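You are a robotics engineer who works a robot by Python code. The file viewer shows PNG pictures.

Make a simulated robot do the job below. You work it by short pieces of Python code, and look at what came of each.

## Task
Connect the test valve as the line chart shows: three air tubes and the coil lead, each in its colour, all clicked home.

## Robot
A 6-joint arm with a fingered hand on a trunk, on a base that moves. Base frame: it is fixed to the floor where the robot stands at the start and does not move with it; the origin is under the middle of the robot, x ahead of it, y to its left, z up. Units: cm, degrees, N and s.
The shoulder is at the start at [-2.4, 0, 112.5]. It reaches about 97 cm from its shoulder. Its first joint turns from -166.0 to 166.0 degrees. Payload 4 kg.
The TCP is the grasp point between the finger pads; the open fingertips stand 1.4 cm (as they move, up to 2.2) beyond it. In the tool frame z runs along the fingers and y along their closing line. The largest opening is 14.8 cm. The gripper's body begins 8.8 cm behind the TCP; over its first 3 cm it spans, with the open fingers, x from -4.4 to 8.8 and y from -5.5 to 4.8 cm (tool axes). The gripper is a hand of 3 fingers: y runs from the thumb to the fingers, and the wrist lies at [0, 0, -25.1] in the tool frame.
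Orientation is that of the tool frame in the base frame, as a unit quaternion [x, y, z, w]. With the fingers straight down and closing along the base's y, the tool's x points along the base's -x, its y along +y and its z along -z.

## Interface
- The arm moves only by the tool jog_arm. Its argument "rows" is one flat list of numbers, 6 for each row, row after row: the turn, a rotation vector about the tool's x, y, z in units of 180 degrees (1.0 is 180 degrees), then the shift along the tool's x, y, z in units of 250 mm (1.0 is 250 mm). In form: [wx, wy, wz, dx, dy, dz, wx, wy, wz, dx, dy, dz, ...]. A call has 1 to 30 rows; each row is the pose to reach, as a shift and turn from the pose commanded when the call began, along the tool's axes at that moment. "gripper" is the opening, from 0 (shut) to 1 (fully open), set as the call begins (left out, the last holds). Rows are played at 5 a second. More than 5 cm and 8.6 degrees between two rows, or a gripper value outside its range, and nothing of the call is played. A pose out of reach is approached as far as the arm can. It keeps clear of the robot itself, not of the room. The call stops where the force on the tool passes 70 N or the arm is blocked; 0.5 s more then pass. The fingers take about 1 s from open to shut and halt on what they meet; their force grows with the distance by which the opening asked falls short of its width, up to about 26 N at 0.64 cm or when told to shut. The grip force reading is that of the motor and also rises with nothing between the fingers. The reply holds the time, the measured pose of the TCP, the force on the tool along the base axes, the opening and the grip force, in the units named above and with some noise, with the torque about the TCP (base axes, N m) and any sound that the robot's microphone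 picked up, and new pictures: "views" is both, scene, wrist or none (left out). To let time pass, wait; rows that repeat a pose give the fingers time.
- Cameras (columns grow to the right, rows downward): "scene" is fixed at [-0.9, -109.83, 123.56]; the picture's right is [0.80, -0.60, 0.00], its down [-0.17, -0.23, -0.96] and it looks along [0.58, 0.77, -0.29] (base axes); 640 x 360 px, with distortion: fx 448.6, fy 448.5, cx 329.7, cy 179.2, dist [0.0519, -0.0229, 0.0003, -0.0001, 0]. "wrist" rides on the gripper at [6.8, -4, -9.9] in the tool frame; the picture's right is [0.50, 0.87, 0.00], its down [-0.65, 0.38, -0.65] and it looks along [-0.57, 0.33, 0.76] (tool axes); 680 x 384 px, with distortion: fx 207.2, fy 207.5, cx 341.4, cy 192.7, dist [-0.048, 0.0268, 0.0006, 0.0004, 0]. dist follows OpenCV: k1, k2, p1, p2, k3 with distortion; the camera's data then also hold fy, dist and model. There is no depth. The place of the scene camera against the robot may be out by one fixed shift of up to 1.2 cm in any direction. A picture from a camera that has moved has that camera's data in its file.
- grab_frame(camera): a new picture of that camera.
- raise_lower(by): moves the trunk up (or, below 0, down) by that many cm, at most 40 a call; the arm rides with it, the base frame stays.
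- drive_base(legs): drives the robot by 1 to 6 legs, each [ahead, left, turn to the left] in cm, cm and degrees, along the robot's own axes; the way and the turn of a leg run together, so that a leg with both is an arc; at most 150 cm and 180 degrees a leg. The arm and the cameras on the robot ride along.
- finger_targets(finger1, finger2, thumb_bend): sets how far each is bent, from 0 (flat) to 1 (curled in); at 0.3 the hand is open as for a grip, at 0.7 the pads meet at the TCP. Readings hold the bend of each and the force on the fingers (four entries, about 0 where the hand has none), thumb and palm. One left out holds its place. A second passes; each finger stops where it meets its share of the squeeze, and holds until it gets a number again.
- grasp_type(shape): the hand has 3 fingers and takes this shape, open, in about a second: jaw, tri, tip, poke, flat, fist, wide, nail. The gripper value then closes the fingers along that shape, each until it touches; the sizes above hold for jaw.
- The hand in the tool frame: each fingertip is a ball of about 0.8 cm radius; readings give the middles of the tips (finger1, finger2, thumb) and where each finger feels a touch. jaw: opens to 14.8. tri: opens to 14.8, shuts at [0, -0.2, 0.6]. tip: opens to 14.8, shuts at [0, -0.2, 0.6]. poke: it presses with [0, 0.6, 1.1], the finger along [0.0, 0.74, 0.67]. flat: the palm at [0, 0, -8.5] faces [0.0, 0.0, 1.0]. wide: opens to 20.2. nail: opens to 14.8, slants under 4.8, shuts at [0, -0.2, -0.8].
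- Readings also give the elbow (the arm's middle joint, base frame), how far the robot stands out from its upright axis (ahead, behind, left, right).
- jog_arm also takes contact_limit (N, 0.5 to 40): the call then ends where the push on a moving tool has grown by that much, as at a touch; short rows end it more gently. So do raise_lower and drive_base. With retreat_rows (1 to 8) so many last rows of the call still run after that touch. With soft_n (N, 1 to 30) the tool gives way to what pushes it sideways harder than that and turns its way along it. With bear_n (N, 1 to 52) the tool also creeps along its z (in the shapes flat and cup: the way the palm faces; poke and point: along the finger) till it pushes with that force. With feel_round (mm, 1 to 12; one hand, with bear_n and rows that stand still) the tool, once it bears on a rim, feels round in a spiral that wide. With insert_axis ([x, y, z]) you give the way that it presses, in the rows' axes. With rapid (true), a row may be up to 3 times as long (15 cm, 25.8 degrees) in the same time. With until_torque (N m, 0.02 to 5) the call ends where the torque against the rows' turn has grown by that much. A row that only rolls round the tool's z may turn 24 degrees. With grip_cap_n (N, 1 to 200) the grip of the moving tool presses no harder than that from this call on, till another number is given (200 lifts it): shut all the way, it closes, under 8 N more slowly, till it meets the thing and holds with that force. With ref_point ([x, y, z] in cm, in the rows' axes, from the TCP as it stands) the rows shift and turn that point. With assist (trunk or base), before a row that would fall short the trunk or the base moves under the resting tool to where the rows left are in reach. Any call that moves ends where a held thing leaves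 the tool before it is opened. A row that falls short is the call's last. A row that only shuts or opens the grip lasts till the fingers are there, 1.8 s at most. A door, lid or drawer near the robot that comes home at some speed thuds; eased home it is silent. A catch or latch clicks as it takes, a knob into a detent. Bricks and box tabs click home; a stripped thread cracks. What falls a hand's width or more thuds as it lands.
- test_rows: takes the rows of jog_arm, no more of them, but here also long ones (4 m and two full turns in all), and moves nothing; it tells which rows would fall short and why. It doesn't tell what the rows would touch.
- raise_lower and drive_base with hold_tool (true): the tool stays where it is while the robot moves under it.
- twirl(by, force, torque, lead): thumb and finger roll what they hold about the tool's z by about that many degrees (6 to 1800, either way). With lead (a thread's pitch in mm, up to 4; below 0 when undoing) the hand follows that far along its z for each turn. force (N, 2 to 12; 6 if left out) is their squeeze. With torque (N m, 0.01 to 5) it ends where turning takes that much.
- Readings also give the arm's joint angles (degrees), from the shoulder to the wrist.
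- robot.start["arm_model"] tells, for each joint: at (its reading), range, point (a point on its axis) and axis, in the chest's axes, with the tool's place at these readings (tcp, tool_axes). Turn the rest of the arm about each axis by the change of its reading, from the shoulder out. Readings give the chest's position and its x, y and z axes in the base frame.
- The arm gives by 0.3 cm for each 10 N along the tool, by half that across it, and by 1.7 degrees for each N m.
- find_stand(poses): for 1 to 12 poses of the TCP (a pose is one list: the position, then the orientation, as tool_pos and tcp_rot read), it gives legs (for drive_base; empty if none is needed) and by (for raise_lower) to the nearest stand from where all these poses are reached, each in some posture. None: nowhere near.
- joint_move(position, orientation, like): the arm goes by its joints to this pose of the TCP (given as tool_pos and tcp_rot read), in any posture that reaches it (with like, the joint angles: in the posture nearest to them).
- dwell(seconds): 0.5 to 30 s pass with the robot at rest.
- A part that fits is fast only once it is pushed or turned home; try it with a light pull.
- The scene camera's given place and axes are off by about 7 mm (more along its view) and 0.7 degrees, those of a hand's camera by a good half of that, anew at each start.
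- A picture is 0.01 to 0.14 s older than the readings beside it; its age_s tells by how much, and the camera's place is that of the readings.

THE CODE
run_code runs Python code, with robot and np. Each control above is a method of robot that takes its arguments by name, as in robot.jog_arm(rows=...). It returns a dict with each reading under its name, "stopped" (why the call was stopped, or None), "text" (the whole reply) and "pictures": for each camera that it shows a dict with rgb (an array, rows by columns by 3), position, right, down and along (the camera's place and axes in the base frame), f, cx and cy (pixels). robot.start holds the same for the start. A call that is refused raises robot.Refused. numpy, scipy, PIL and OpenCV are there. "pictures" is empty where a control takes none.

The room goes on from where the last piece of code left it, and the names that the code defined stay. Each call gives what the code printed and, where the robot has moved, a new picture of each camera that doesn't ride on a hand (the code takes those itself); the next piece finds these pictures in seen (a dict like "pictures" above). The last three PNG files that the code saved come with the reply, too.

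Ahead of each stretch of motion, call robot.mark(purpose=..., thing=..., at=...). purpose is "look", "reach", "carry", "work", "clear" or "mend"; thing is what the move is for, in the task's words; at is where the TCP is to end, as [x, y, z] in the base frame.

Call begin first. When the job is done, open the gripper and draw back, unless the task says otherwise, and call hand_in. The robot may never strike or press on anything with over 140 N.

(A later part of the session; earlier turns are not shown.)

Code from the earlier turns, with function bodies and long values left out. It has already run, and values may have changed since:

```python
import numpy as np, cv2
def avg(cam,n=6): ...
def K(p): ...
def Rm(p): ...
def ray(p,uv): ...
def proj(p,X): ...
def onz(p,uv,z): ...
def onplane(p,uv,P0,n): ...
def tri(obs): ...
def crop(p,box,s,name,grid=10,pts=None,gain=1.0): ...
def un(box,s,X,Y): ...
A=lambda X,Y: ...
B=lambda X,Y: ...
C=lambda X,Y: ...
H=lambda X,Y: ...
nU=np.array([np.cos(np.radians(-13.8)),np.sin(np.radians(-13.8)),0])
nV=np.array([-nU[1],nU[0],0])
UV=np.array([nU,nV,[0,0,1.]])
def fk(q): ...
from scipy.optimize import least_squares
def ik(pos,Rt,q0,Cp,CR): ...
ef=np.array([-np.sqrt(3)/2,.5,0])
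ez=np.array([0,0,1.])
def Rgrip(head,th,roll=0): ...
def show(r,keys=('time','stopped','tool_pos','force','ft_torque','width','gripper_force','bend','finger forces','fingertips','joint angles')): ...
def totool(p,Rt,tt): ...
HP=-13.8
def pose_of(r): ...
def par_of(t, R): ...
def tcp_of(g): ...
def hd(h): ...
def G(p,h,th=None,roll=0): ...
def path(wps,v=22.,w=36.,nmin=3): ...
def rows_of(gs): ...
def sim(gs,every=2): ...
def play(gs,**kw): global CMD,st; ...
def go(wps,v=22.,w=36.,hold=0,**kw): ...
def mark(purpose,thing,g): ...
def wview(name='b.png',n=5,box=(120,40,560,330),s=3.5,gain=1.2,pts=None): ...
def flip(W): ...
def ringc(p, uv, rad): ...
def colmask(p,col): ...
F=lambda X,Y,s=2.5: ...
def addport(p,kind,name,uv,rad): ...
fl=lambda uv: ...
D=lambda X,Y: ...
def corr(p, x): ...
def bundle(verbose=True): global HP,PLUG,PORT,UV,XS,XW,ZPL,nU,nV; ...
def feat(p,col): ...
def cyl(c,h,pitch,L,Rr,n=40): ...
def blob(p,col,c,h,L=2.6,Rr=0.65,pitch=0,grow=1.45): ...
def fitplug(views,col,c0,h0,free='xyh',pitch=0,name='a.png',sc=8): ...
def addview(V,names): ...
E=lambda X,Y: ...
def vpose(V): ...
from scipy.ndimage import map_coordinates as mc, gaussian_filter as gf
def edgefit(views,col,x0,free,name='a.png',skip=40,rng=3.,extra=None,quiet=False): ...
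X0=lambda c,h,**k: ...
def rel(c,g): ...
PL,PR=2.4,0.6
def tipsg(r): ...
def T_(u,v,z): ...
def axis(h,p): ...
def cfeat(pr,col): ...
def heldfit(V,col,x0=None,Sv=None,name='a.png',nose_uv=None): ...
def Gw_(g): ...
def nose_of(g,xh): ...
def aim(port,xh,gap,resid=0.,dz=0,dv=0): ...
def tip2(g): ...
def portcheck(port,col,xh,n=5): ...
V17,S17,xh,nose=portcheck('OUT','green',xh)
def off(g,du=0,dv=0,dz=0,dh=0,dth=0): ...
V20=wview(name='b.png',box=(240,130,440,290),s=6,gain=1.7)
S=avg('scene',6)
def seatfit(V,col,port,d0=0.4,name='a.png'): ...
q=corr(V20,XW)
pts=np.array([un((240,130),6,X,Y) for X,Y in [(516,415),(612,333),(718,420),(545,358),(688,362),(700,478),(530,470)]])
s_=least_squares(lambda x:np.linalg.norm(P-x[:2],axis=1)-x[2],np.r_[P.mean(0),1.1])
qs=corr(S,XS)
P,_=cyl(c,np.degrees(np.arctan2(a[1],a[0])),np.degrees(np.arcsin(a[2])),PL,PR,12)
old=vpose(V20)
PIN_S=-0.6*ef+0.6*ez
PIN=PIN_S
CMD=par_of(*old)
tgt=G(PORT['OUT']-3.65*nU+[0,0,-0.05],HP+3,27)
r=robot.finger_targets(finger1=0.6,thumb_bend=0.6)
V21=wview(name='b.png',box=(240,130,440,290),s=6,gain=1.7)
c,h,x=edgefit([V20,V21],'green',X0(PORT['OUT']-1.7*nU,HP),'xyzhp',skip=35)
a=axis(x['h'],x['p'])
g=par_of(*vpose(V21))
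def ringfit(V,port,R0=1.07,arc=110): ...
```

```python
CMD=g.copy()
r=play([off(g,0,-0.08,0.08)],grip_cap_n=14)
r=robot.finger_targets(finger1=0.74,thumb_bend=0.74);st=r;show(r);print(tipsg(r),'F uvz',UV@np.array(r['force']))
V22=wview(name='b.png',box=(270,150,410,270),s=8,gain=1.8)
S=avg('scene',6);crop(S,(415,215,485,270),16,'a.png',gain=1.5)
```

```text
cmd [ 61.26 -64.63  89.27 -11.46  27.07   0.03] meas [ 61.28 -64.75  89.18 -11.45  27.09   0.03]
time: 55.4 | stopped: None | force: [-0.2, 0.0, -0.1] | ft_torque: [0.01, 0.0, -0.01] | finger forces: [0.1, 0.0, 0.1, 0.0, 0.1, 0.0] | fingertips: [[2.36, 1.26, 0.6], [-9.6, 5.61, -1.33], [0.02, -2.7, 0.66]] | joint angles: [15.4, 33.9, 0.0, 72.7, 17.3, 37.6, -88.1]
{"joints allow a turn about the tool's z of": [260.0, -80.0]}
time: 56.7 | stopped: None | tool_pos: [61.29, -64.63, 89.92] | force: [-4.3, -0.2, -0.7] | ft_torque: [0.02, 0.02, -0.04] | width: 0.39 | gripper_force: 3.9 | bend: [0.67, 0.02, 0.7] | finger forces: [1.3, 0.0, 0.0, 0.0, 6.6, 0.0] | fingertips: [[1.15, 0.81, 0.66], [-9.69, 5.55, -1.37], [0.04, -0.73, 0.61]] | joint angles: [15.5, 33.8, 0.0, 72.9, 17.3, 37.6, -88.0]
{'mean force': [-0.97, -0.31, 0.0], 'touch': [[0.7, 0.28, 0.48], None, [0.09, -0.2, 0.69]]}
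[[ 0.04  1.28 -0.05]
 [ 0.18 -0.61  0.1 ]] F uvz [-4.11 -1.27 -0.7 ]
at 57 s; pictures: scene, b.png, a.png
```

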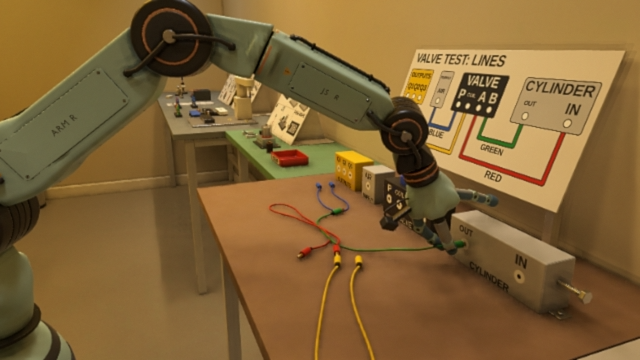

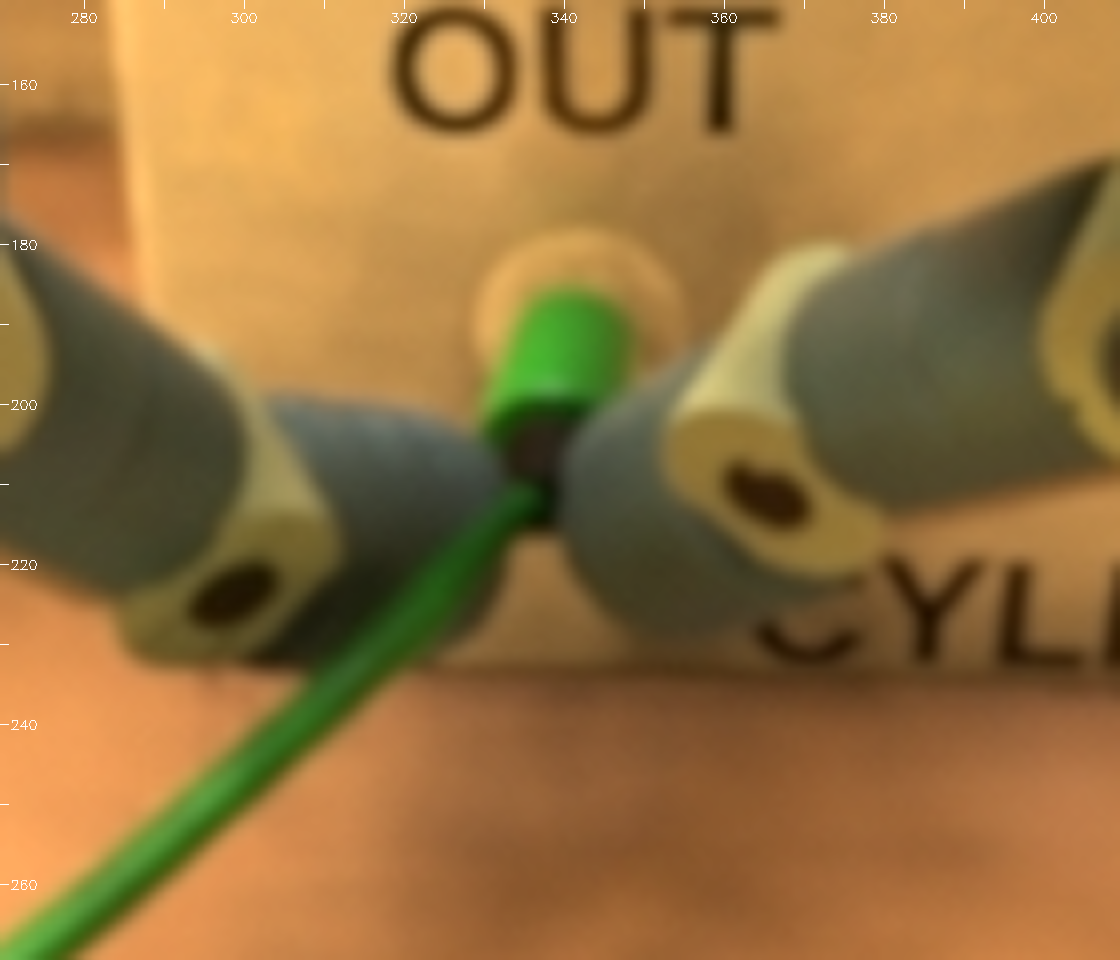

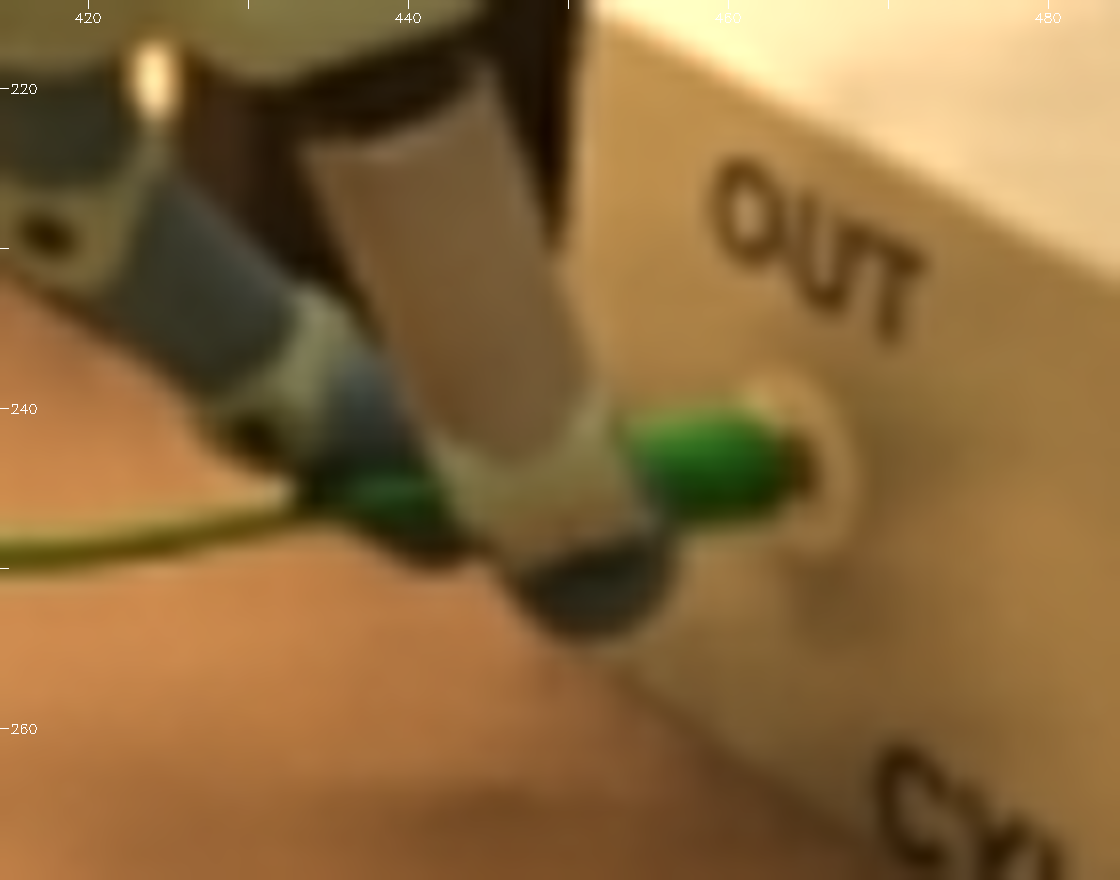

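```python
def snd(r): return [l for l in r['text'].split('\n') if any(w in l.lower() for w in('sound','click','heard','microph'))]
g0=CMD.copy()
gs=[off(g0,du,dv,-0.03) for du,dv in [(0.0,-0.1),(0.1,-0.18),(0.25,-0.2),(0.4,-0.2),(0.55,-0.2),(0.7,-0.2),(0.85,-0.2),(1.0,-0.2)]]
mark('work','green air tube',gs[-1])
r=play(gs,contact_limit=18);print(snd(r),tipsg(r),'F uvz',UV@np.array(r['force']))
V23=wview(name='b.png',box=(270,150,410,270),s=8,gain=1.8)
S=avg('scene',6);crop(S,(415,215,485,270),16,'a.png',gain=1.5)
g=par_of(*vpose(V23));print(g,UV@(g[:3]-PORT['OUT']))
```

```text
cmd [ 62.18 -65.08  89.24 -11.46  27.07   0.03] meas [ 61.62 -65.15  89.12 -11.53  26.81  -0.03]
time: 58.5 | stopped: None | force: [-12.8, 1.8, -0.4] | ft_torque: [0.03, 0.06, -0.09] | finger forces: [2.8, 0.0, 0.0, 0.1, 10.8, 0.1] | fingertips: [[1.2, 0.68, 0.48], [-9.69, 5.55, -1.37], [0.04, -0.73, 0.61]] | joint angles: [15.6, 35.2, 0.0, 70.1, 16.6, 39.2, -87.3]
{'touch': [[0.82, 0.16, 0.65], None, [0.01, -0.24, 0.81]], "joints allow a turn about the tool's z of": [260.0, -80.0], 'heard': 'snap'}
['heard: snap'] [[-0.15  1.19  0.05]
 [ 0.18 -0.61  0.1 ]] F uvz [-12.84  -1.46  -0.4 ]
[ 61.67 -64.99  89.24 -11.56  26.72   0.06] [-3.09 -0.34 -0.03]
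at 59 s; pictures: scene, b.png, a.png
```

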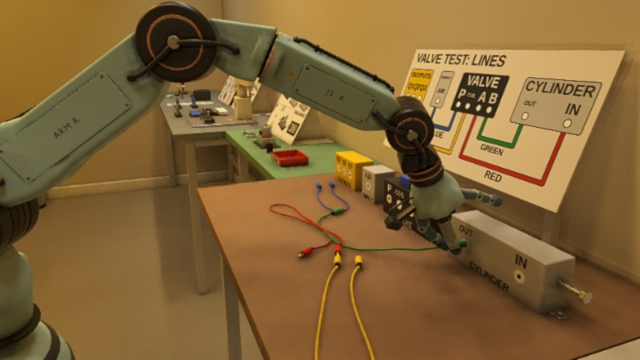

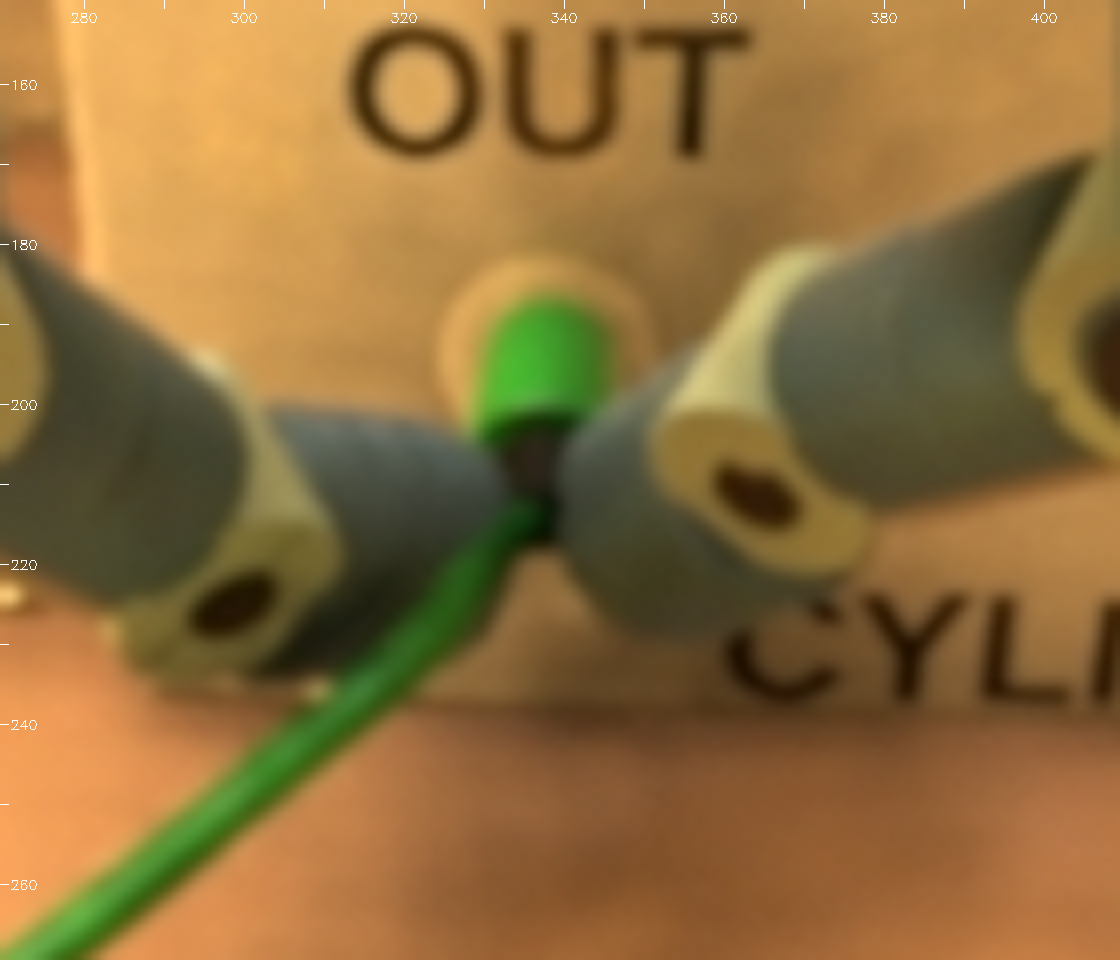

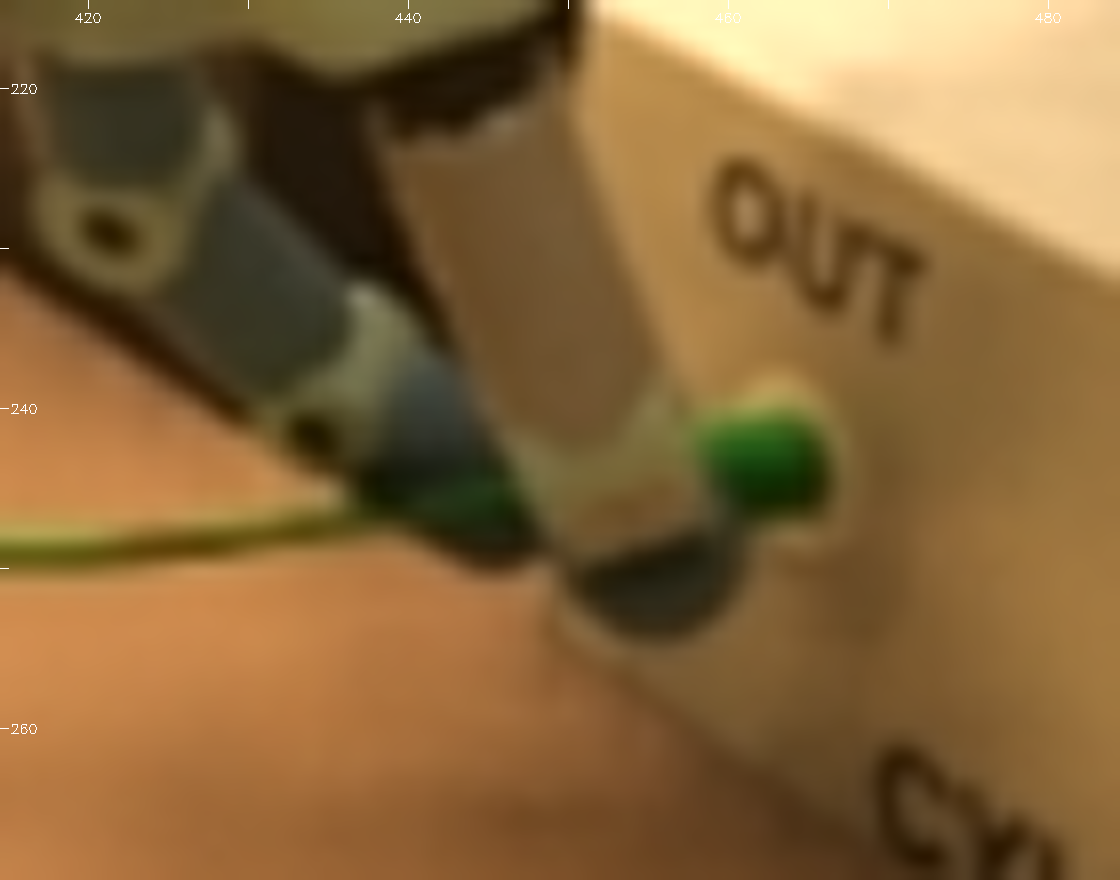

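```python
g0=g.copy()
mark('work','green air tube',G(PORT['OUT']-1.5*nU,HP+3,27))
r=play([off(g0,-0.15,0.1)])
r=robot.finger_targets(finger1=0.62,thumb_bend=0.62);show(r,('time','bend','fingertips','finger forces'))
tgt=G(PORT['OUT']-1.35*nU-0.08*nV+[0,0,0.05],HP+3,27)
r=go([tgt],v=4,grip_cap_n=16)
r=robot.finger_targets(finger1=0.72,thumb_bend=0.72);st=r;show(r,('time','bend','fingertips','finger forces','gripper_force'));print(tipsg(r),'F uvz',UV@np.array(r['force']))
V24=wview(name='b.png',box=(270,150,410,270),s=6,gain=1.8)
```

```text
cmd [ 61.55 -64.85  89.24 -11.56  26.72   0.06] meas [ 61.46 -64.9   89.09 -11.71  27.03  -0.14]
time: 59.3 | stopped: None | force: [0.1, -3.6, -0.6] | ft_torque: [-0.01, -0.04, -0.04] | finger forces: [2.1, 0.0, 0.0, 0.0, 7.7, 0.1] | fingertips: [[1.09, 0.91, 0.52], [-9.69, 5.55, -1.37], [0.01, -0.51, 0.59]] | joint angles: [15.5, 34.5, 0.0, 71.5, 16.8, 38.3, -87.4]
{'touch': [[0.69, 0.3, 0.36], None, [0.19, -0.1, 0.77]], "joints allow a turn about the tool's z of": [260.0, -80.0]}
time: 60.2 | bend: [0.62, 0.02, 0.62] | fingertips: [[2.04, 1.21, 0.51], [-9.69, 5.55, -1.37], [-0.01, -2.21, 0.54]] | finger forces: [0.0, 0.1, 0.1, 0.0, 0.0, 0.1]
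{'mean force': [0.27, -0.91, -0.16]}
cmd [ 63.42 -65.17  89.32 -11.51  27.     0.  ] meas [ 63.49 -65.21  89.1  -11.68  26.94  -0.01]
time: 61.4 | stopped: None | force: [0.0, -0.6, -0.3] | ft_torque: [-0.03, 0.02, 0.03] | finger forces: [0.0, 0.0, 0.1, 0.0, 0.0, 0.0] | fingertips: [[2.0, 1.05, 0.69], [-9.69, 5.55, -1.37], [-0.03, -2.28, 0.66]] | joint angles: [14.8, 37.8, 0.0, 64.9, 15.2, 41.3, -85.2]
{"joints allow a turn about the tool's z of": [250.0, -80.0]}
time: 62.7 | bend: [0.65, 0.02, 0.7] | fingertips: [[1.3, 1.05, 0.84], [-9.69, 5.55, -1.37], [0.02, -0.96, 0.78]] | finger forces: [6.1, 0.0, 0.1, 0.0, 12.5, 0.0] | gripper_force: 9.5
{'mean force': [-2.12, -1.5, -0.27], 'touch': [[0.99, 0.52, 0.56], None, [0.23, -0.5, 0.7]]}
[[ 0.13  1.56 -0.2 ]
 [ 0.18 -0.82 -0.1 ]] F uvz [-2.99 -5.63  0.1 ]
at 63 s; pictures: scene, b.png
```

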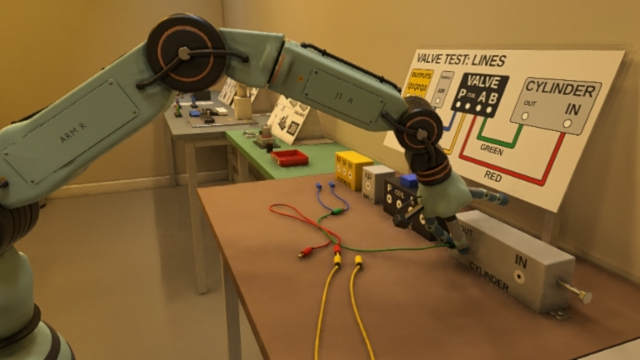

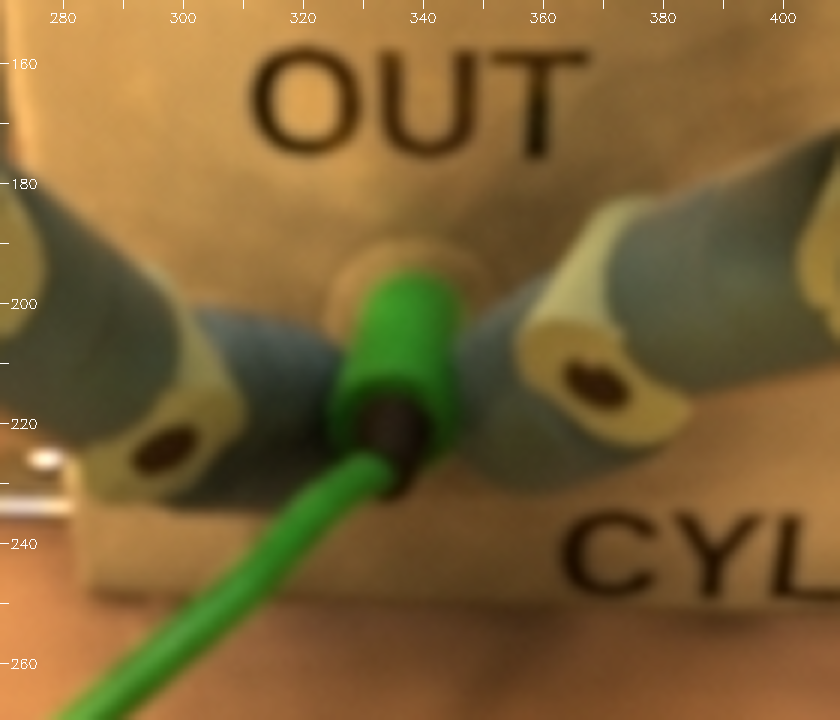

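```python
g0=CMD.copy()
r=play([off(g0,-0.12,-0.08),off(g0,-0.24,-0.14),off(g0,-0.34,-0.16),off(g0,-0.34,-0.16)],contact_limit=9);print(snd(r),'F uvz',UV@np.array(r['force']))
mark('clear','green air tube',off(g0,-6,0,4))
r=robot.finger_targets(finger1=0.6,thumb_bend=0.6);st=r;show(r,('time','bend','fingertips','finger forces'))
V25=wview(name='b.png',box=(270,150,410,270),s=6,gain=1.8)
S=avg('scene',8);crop(S,(250,175,400,290),10,'a.png',gain=1.3)
```

```text
cmd [ 63.05 -65.24  89.32 -11.51  27.     0.  ] meas [ 63.13 -65.51  88.97 -11.68  26.94  -0.01]
time: 63.6 | stopped: None | force: [0.5, -7.8, -0.2] | ft_torque: [-0.04, 0.0, -0.02] | finger forces: [6.5, 0.0, 0.0, 0.0, 13.4, 0.0] | fingertips: [[1.18, 1.23, 0.77], [-9.69, 5.55, -1.37], [0.0, -0.77, 0.54]] | joint angles: [15.1, 37.4, 0.0, 65.9, 15.5, 40.8, -85.7]
{'touch': [[0.83, 0.74, 0.6], None, [0.21, -0.31, 0.58]], "joints allow a turn about the tool's z of": [260.0, -80.0]}
[] F uvz [ 2.44 -7.43 -0.2 ]
time: 64.9 | bend: [0.6, 0.02, 0.6] | fingertips: [[2.21, 1.27, 0.67], [-9.69, 5.55, -1.37], [-0.05, -2.54, 0.58]] | finger forces: [0.0, 0.0, 0.0, 0.1, 0.0, 0.0]
{'mean force': [0.1, -1.61, 0.02]}
at 65 s; pictures: scene, b.png, a.png
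```

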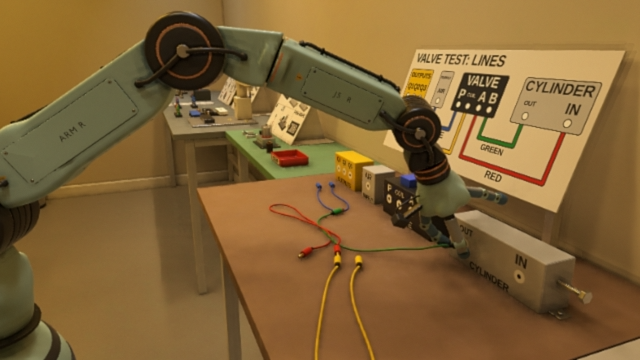

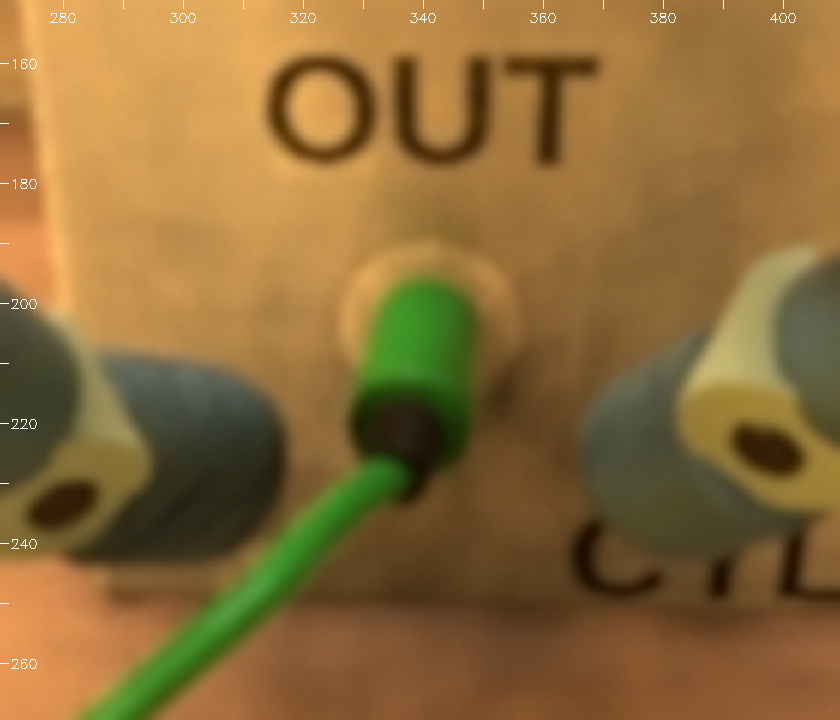

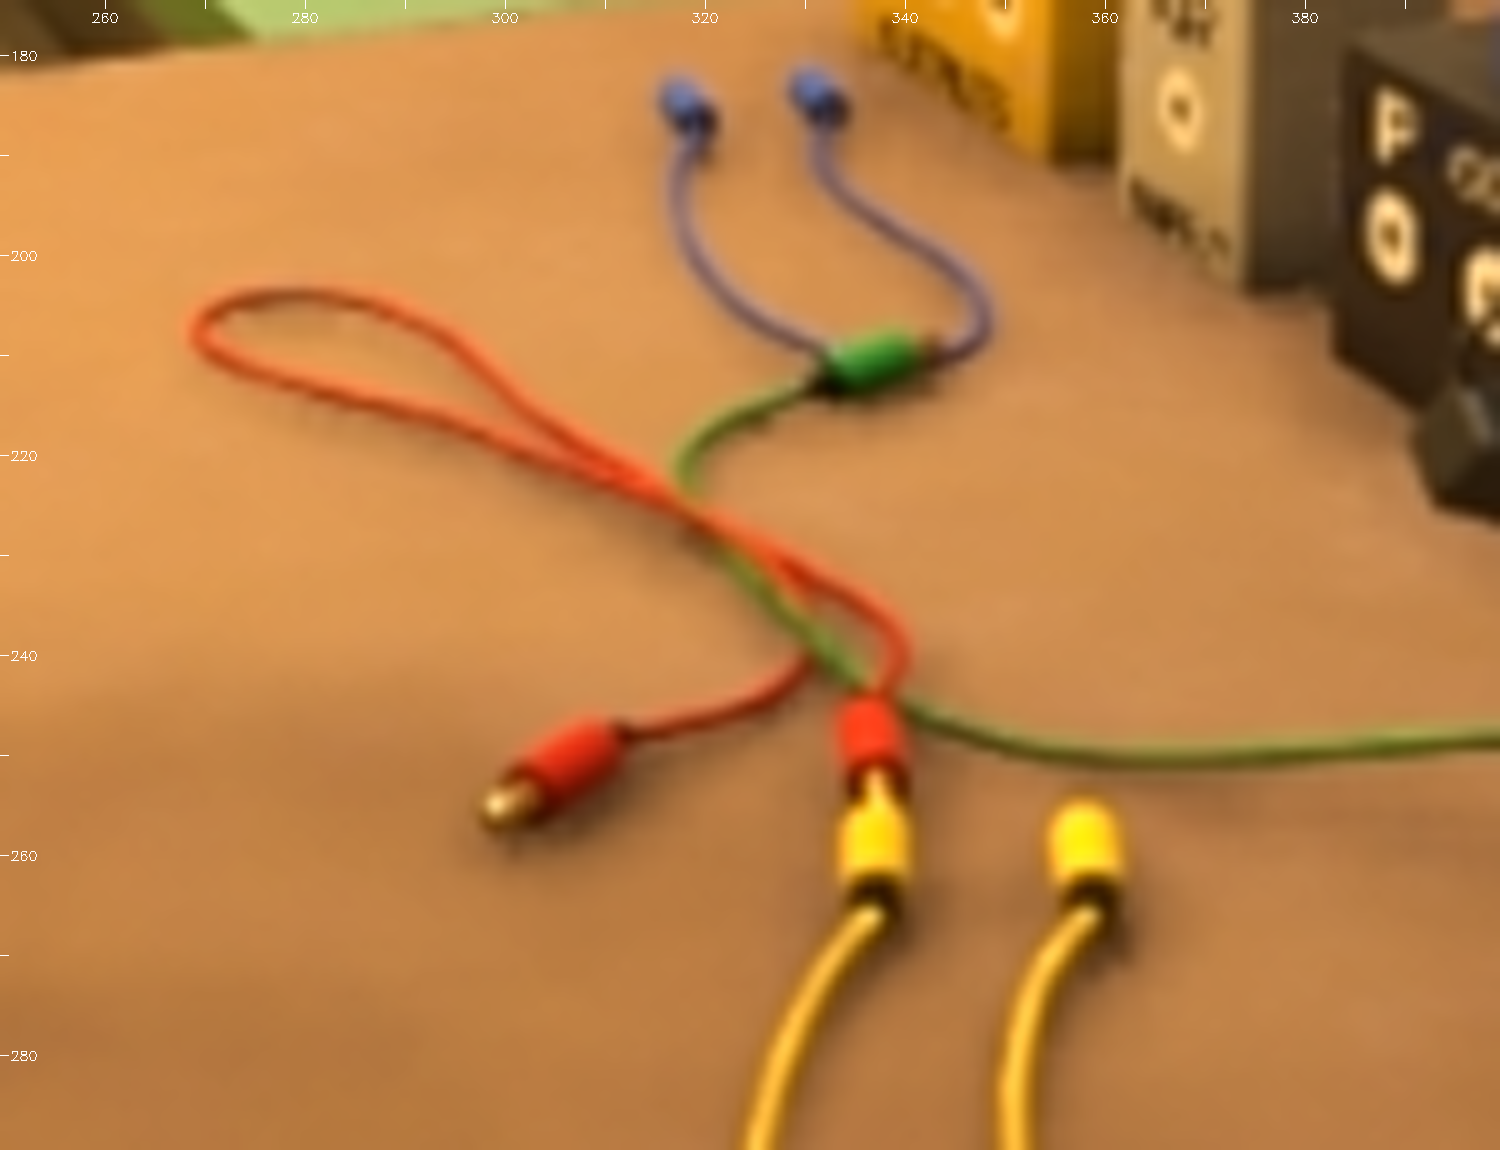

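```python
ZT=85.11;ZPL=85.71;TH=27.
old=vpose(V25);PIN=-0.7*ef+0.6*ez;CMD=par_of(*old);CMD[5]=0
qs=corr(S,XS);Z=lambda X,Y:un((250,175),10,X,Y)
def sloc(qs,rear,front):
    a,b=onz(qs,rear,ZPL),onz(qs,front,ZPL);return (a+b)/2,np.degrees(np.arctan2(*(b-a)[1::-1]))
for k,(a,b) in {'g2':(Z(832,372),Z(915,352)),'r1':(Z(605,742),Z(530,788)),'r2':(Z(870,712),Z(875,778)),'b1':(Z(695,115),Z(675,97)),'b2':(Z(825,103),Z(808,85))}.items():
    c,h=sloc(qs,a,b);print(k,c,UV@c,round(h))
c,h=sloc(qs,Z(832,372),Z(915,352))
hov=G(c-0.5*hd(h)+[0,0,4.0],h)
mark('reach','green air tube',hov)
gs=path([off(CMD,-0.8,0,2.2),off(CMD,-6,4,5.5),G(T_(67.5,-24,94),h),hov],v=16,w=25);sim(gs,3)
r=play(gs)
V26=wview(name='b.png',box=(140,90,540,384),s=4)
```

```text
g2 [ 62.17 -31.03  85.71] [ 67.96 -14.46  85.71] -2
r1 [ 43.73 -45.04  85.71] [ 53.62 -32.65  85.71] -160
r2 [ 49.03 -47.82  85.71] [ 59.45 -34.01  85.71] -126
b1 [ 70.64 -11.4   85.71] [71.24  6.66 85.71] 73
b2 [ 74.39 -12.67  85.71] [75.19  6.37 85.71] 68
0 [ 63.  -65.1  89.3 -11.6  26.9   0. ] [ 15.  37.   0.  66.  16.  41. -86.] 0.0
3 [ 59.6 -62.6  93.8 -11.6  26.9   0. ] [ 15.  27.   0.  76.  15.  40. -85.] 0.0
6 [ 58.4 -54.2  94.6  -9.4  26.9   0. ] [  7.  20.   0.  87.  11.  36. -79.] 0.0
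9 [ 58.9 -45.3  94.3  -3.8  27.    0. ] [ -1.  17.   0.  92.   7.  33. -73.] 0.0
12 [ 60.  -36.6  93.   -2.2  27.    0. ] [-11.  18.   0.  93.  -4.  31. -58.] 0.0
15 [ 61.6 -31.2  89.8  -2.2  27.    0. ] [-17.  23.   0.  91. -12.  28. -46.] 0.0
16 [ 61.7 -31.   89.7  -2.2  27.    0. ] [-18.  23.   0.  91. -12.  28. -46.] 0.0
cmd [ 61.67 -31.01  89.71  -2.2   27.     0.  ] meas [ 61.6  -31.13  89.58  -2.19  27.35  -0.22]
time: 68.7 | stopped: None | force: [-1.0, -0.4, 0.8] | ft_torque: [0.0, -0.01, 0.0] | finger forces: [0.1, 0.0, 0.0, 0.0, 0.0, 0.0] | fingertips: [[2.36, 1.42, 0.6], [-9.69, 5.55, -1.37], [-0.05, -2.54, 0.58]] | joint angles: [-17.6, 23.3, 0.0, 91.6, -12.7, 27.7, -45.2]
{"joints allow a turn about the tool's z of": [220.0, -120.0]}
at 69 s; pictures: scene, b.png
```

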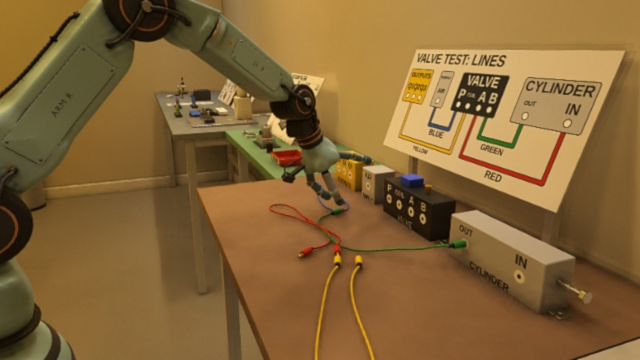

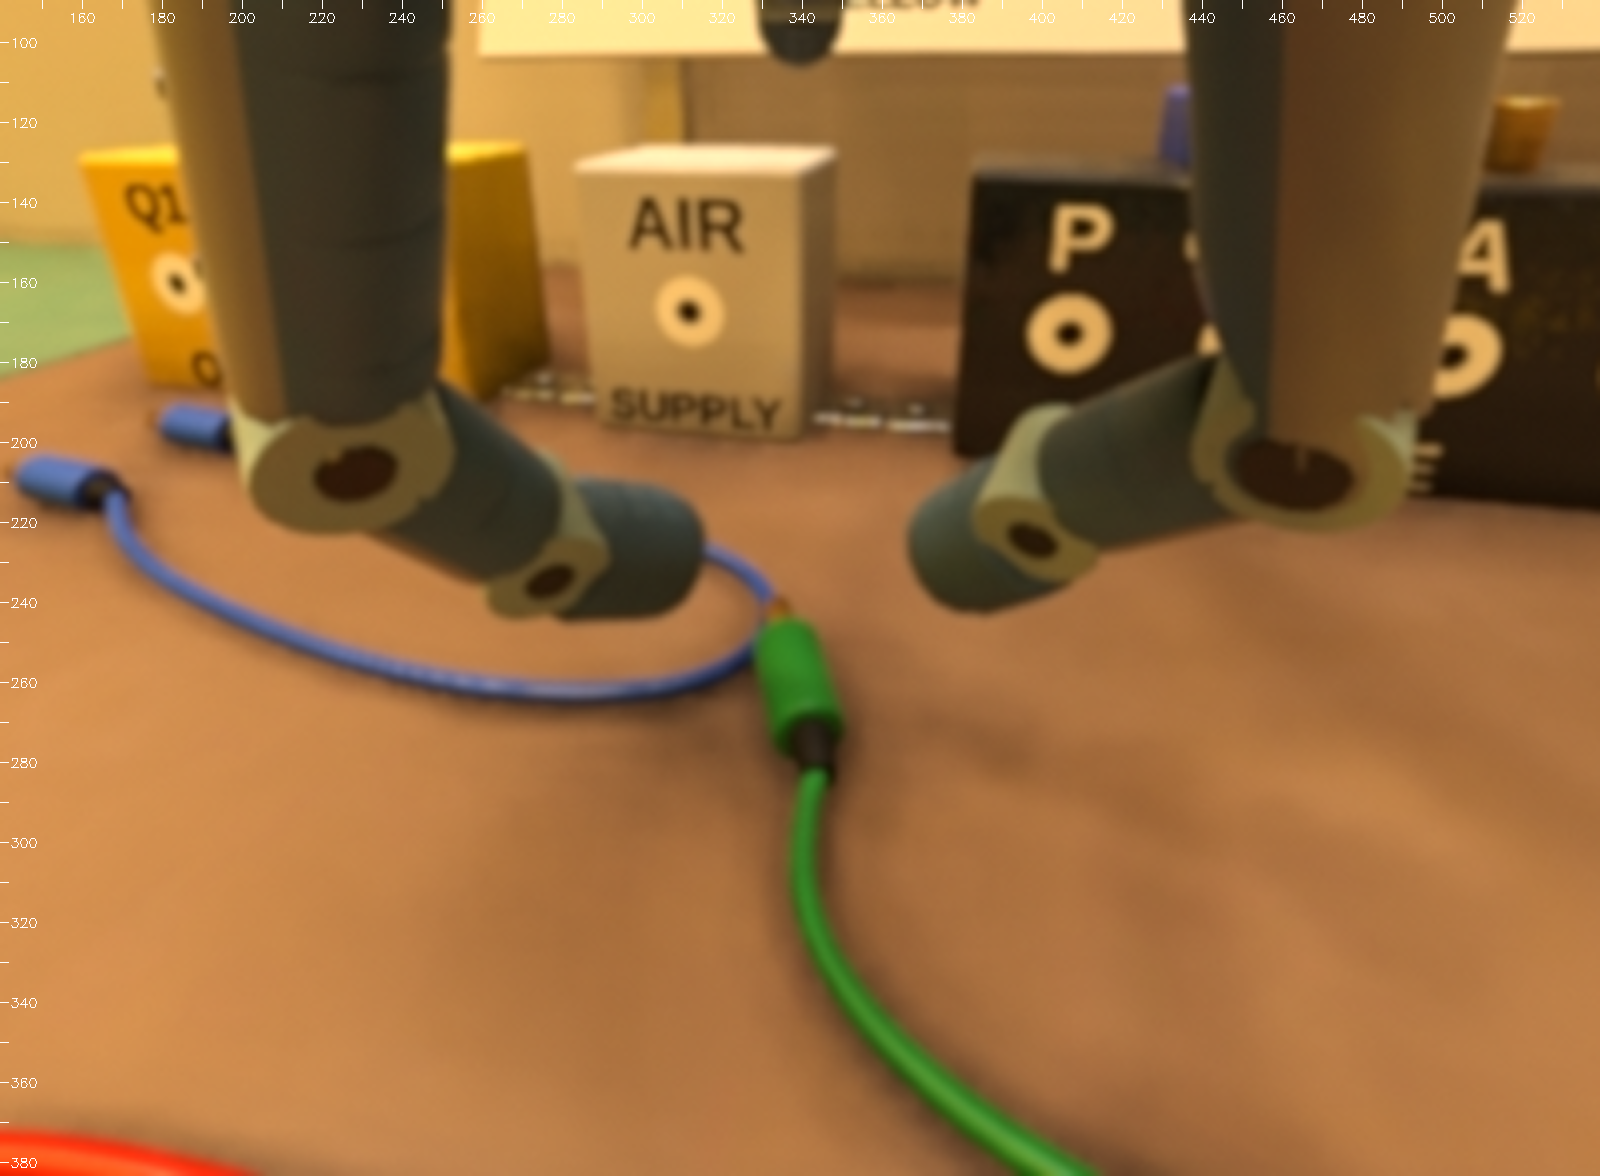

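```python
q=corr(V26,XW);Y=lambda X,Y_:un((140,90),4,X,Y_)
c,h,x=edgefit([V26],'green',X0(onz(q,Y(798,683),ZPL),8),'xyh')
c_,h_,x_=edgefit([V26],'green',X0(c,h),'xyhp',name=None,extra=lambda y:[0])
for P in [(712,551),(750,573),(773,605),(755,648),(720,672),(680,686),(630,694),(560,694),(480,686),(400,670)]:
    print(rel(onz(q,Y(*P),ZT+0.2),np.r_[c,h]))
addview(V26,['AIR','P','Q1'])
for k,uv,hh in [('b1',Y(57,479),73),('b2',Y(195,427),70)]:
    cb,hb,_=edgefit([V26],'blue',X0(onz(q,uv,ZPL),hh),'xyh',name=None);print(k,UV@cb,hb-HP)
S=avg('scene',8);crop(S,(440,228,480,260),20,'b.png',gain=1.5)
```

```text
green {'p': 0.0, 'L': 2.4, 'R': 0.6, 'x': 62.1, 'y': -31.03, 'z': 85.71, 'h': 8.06} rms 0.27 51
green {'p': 1.39, 'L': 2.4, 'R': 0.6, 'x': 62.09, 'y': -31.03, 'z': 85.71, 'h': 8.36} rms 0.27 52
[ 5.46  1.06 -0.4 ]
[ 4.37  0.28 -0.4 ]
[ 3.07 -0.05 -0.4 ]
[ 1.71  0.54 -0.4 ]
[ 1.12  1.3  -0.4 ]
[ 0.86  2.08 -0.4 ]
[ 0.81  3.   -0.4 ]
[ 1.03  4.29 -0.4 ]
[ 1.5   5.79 -0.4 ]
[ 2.22  7.4  -0.4 ]
AIR [ 0.51 -0.45]; P [ 0.39 -0.94]; Q1 [0.52 0.16]; 
blue {'p': 0.0, 'L': 2.4, 'R': 0.6, 'x': 70.87, 'y': -11.49, 'z': 85.71, 'h': 68.36} rms 0.5 46
b1 [71.49  6.63 85.71] 82.86564535987954
blue {'p': 0.0, 'L': 2.4, 'R': 0.6, 'x': 74.52, 'y': -12.93, 'z': 85.71, 'h': 67.96} rms 0.62 48
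b2 [75.39  6.16 85.71] 82.4736436527331
at 69 s; pictures: a.png, b.png
```

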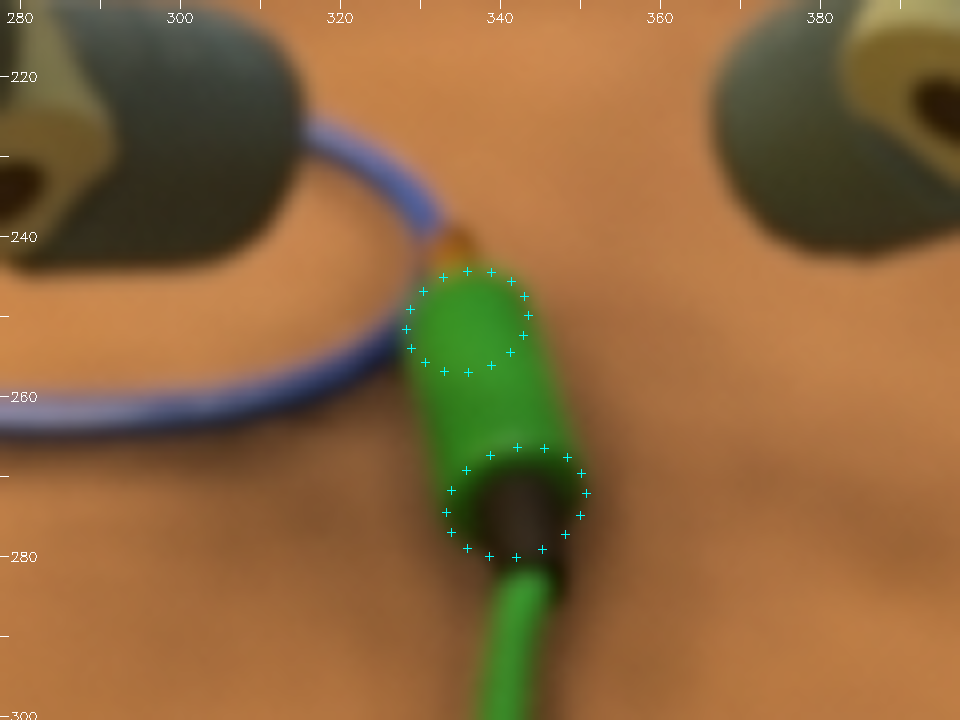

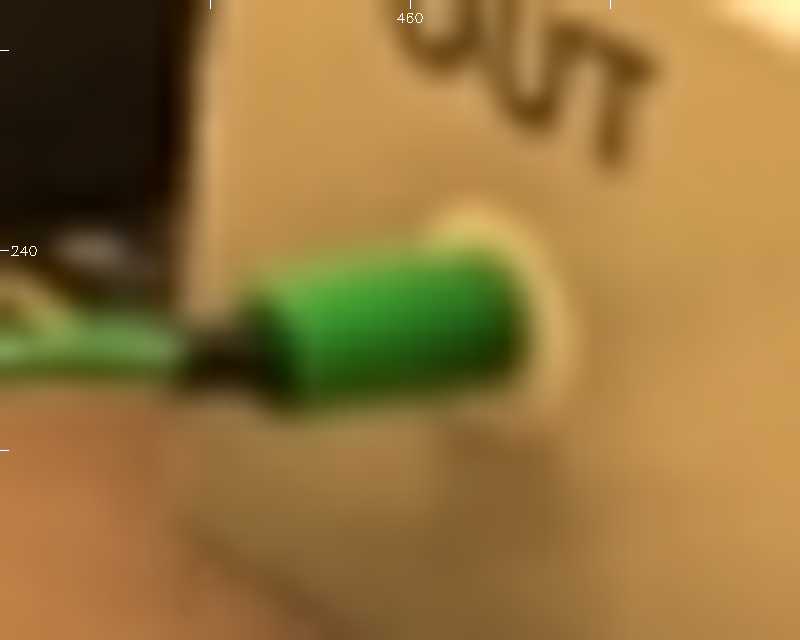

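```python
def descend(c,h,thing,fwd=0.3,left=0.13,lim=5,th=None):
    global CMD
    tgt=G(c-fwd*hd(h)-left*hd(h+90),h,th);tgt[2]=85.75
    mark('reach',thing,tgt)
    up=tgt.copy();up[2]=87.7
    go([up],v=6,w=20)
    return tgt
r=robot.finger_targets(finger1=0.625,thumb_bend=0.645);st=r;show(r,('time','bend','fingertips'))
CMD=par_of(*vpose(V26))
tgt=descend(c,h,'green air tube')
V27=wview(name='a.png',box=(270,170,410,290),s=5,gain=1.4)
c,h,x=edgefit([V27],'green',X0(c,h),'xyh',name=None);g=par_of(*vpose(V27));print(g,rel(c,g))
CMD=g.copy();tgt=G(c-0.3*hd(h)-0.13*hd(h+90),h);tgt[2]=85.75
mid=tgt.copy();mid[2]=87.0
r=go([mid,tgt],v=2.2,contact_limit=5);print(r.get('touch'),tipsg(r))
V28=wview(name='b.png',box=(270,170,410,270),s=8,gain=1.6)
g=par_of(*vpose(V28));print(g,rel(c,g))
```

```text
time: 69.6 | bend: [0.62, 0.02, 0.64] | fingertips: [[1.99, 1.25, 0.58], [-9.69, 5.55, -1.37], [-0.06, -1.93, 0.65]]
{'mean force': [-0.06, -0.28, 0.06]}
cmd [ 61.82 -31.2   87.7    8.06  27.     0.  ] meas [ 61.79 -31.15  87.69   8.01  27.15   0.32]
time: 71.2 | stopped: None | force: [-0.1, -0.1, 0.3] | ft_torque: [-0.02, 0.02, -0.01] | finger forces: [0.0, 0.0, 0.0, 0.0, 0.0, 0.1] | fingertips: [[1.99, 1.25, 0.58], [-9.69, 5.55, -1.37], [-0.06, -1.93, 0.65]] | joint angles: [-14.9, 25.1, 0.0, 91.6, 2.3, 25.7, -69.5]
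{"joints allow a turn about the tool's z of": [240.0, -100.0]}
green {'p': 0.0, 'L': 2.4, 'R': 0.6, 'x': 62.18, 'y': -30.89, 'z': 85.71, 'h': 8.45} rms 0.3 49
[ 61.86 -31.09  87.73   8.02  27.11   0.27] [ 0.34  0.16 -2.02]
cmd [ 61.9  -31.07  85.75   8.45  27.     0.  ] meas [ 61.9  -31.03  86.28   8.43  26.8   -0.04]
time: 73.7 | stopped: stopped in row 9: the force on the tool changed by as much as was asked; the commanded pose now lies on the row's line, as far along as the tool got | force: [-0.3, 0.3, 3.5] | ft_torque: [0.0, 0.04, 0.0] | finger forces: [2.8, 0.0, 0.1, 0.0, 1.0, 0.0] | fingertips: [[1.9, 1.09, 0.69], [-9.69, 5.55, -1.37], [-0.03, -1.93, 0.67]] | joint angles: [-15.0, 26.5, 0.0, 91.7, 2.0, 24.4, -69.8]
{'touch': [[2.01, 0.57, 1.64], None, [0.51, -2.18, 1.63]], "joints allow a turn about the tool's z of": [240.0, -100.0], 'stopped in row 9': "the force on the tool changed by as much as was asked; the commanded pose now lies on the row's line, as far along as the tool got"}
[[2.01, 0.57, 1.64], None, [0.51, -2.18, 1.63]] [[-0.32  1.89 -0.26]
 [-0.18 -1.69 -0.17]]
[ 62.02 -31.05  86.16   8.5   26.75   0.13] [ 0.17  0.13 -0.45]
at 74 s; pictures: scene, a.png, b.png
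```

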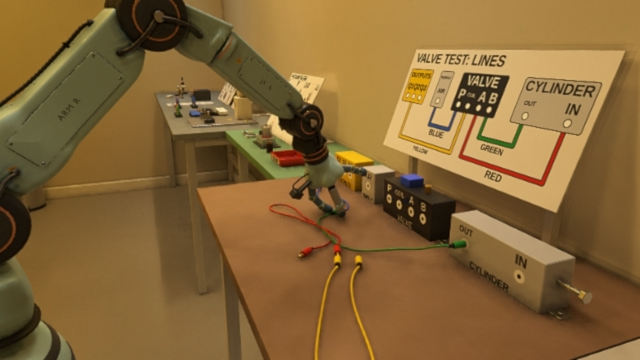

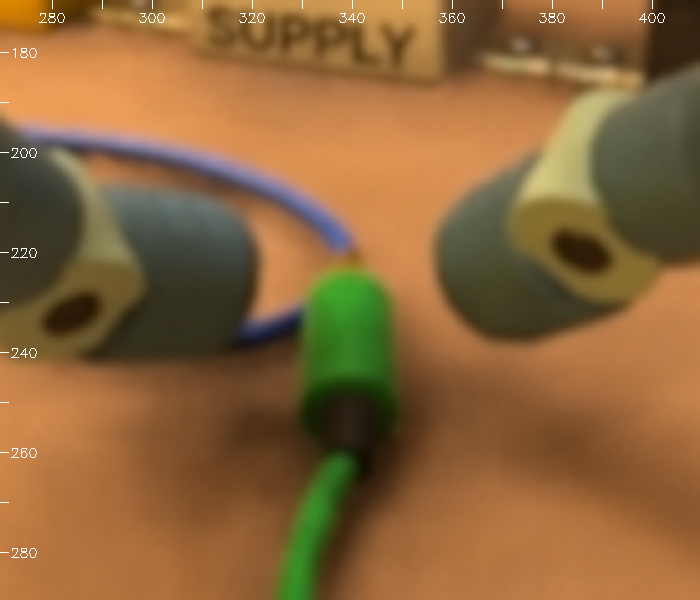

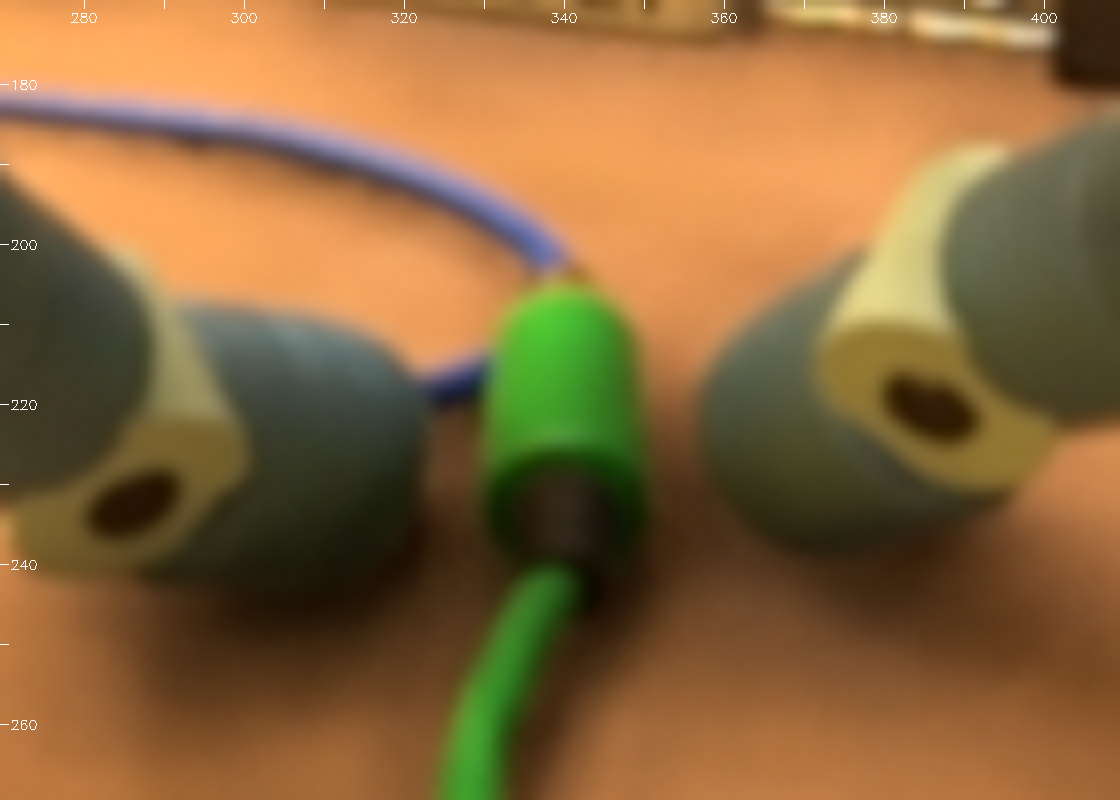

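```python
CMD=np.r_[g[:3],8.45,27,0]
r=play([CMD+np.r_[0,0,-0.28,0,0,0]],grip_cap_n=24)
r=robot.finger_targets(finger1=0.76,thumb_bend=0.683);st=r;show(r,('time','bend','fingertips','finger forces','gripper_force','force'));print(tipsg(r))
V29=wview(name='b.png',box=(270,170,410,270),s=8,gain=1.6)
g=par_of(*vpose(V29));print(g)
xh,_,_=heldfit(V29,'green',[0.4,0.1,-0.3,-3,2])
```

```text
cmd [ 62.02 -31.05  85.88   8.45  27.     0.  ] meas [ 61.77 -31.    86.12   8.43  26.8   -0.04]
time: 74.4 | stopped: None | force: [-0.4, 1.9, 5.8] | ft_torque: [0.07, 0.09, 0.0] | finger forces: [3.8, 0.0, 0.0, 0.0, 2.4, 0.1] | fingertips: [[1.95, 1.12, 0.51], [-9.69, 5.55, -1.37], [-0.02, -1.83, 0.62]] | joint angles: [-15.0, 26.6, 0.0, 91.9, 2.1, 24.1, -69.9]
{'touch': [[2.04, 0.73, 1.48], None, [0.51, -1.88, 1.54]], "joints allow a turn about the tool's z of": [240.0, -100.0]}
time: 75.7 | bend: [0.7, 0.02, 0.63] | fingertips: [[0.9, 0.61, 0.45], [-9.69, 5.55, -1.37], [-0.03, -1.57, 0.24]] | finger forces: [2.6, 0.0, 0.0, 0.0, 3.6, 0.0] | gripper_force: 2.8 | force: [-0.2, -0.1, 2.1]
{'mean force': [-0.65, -0.12, 5.47], 'touch': [[0.89, -0.04, 0.47], None, [0.39, -1.33, 0.74]]}
[[ 0.13  0.98  0.24]
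 [-0.22 -1.37  0.29]]
[ 61.83 -31.02  85.85   8.62  26.62  -0.05]
in hand (fwd,left,up,yaw,pitch) [ 0.32 -0.26 -0.13 -9.02  1.49] rms 0.43 38
at 76 s; pictures: scene, b.png, a.png
```

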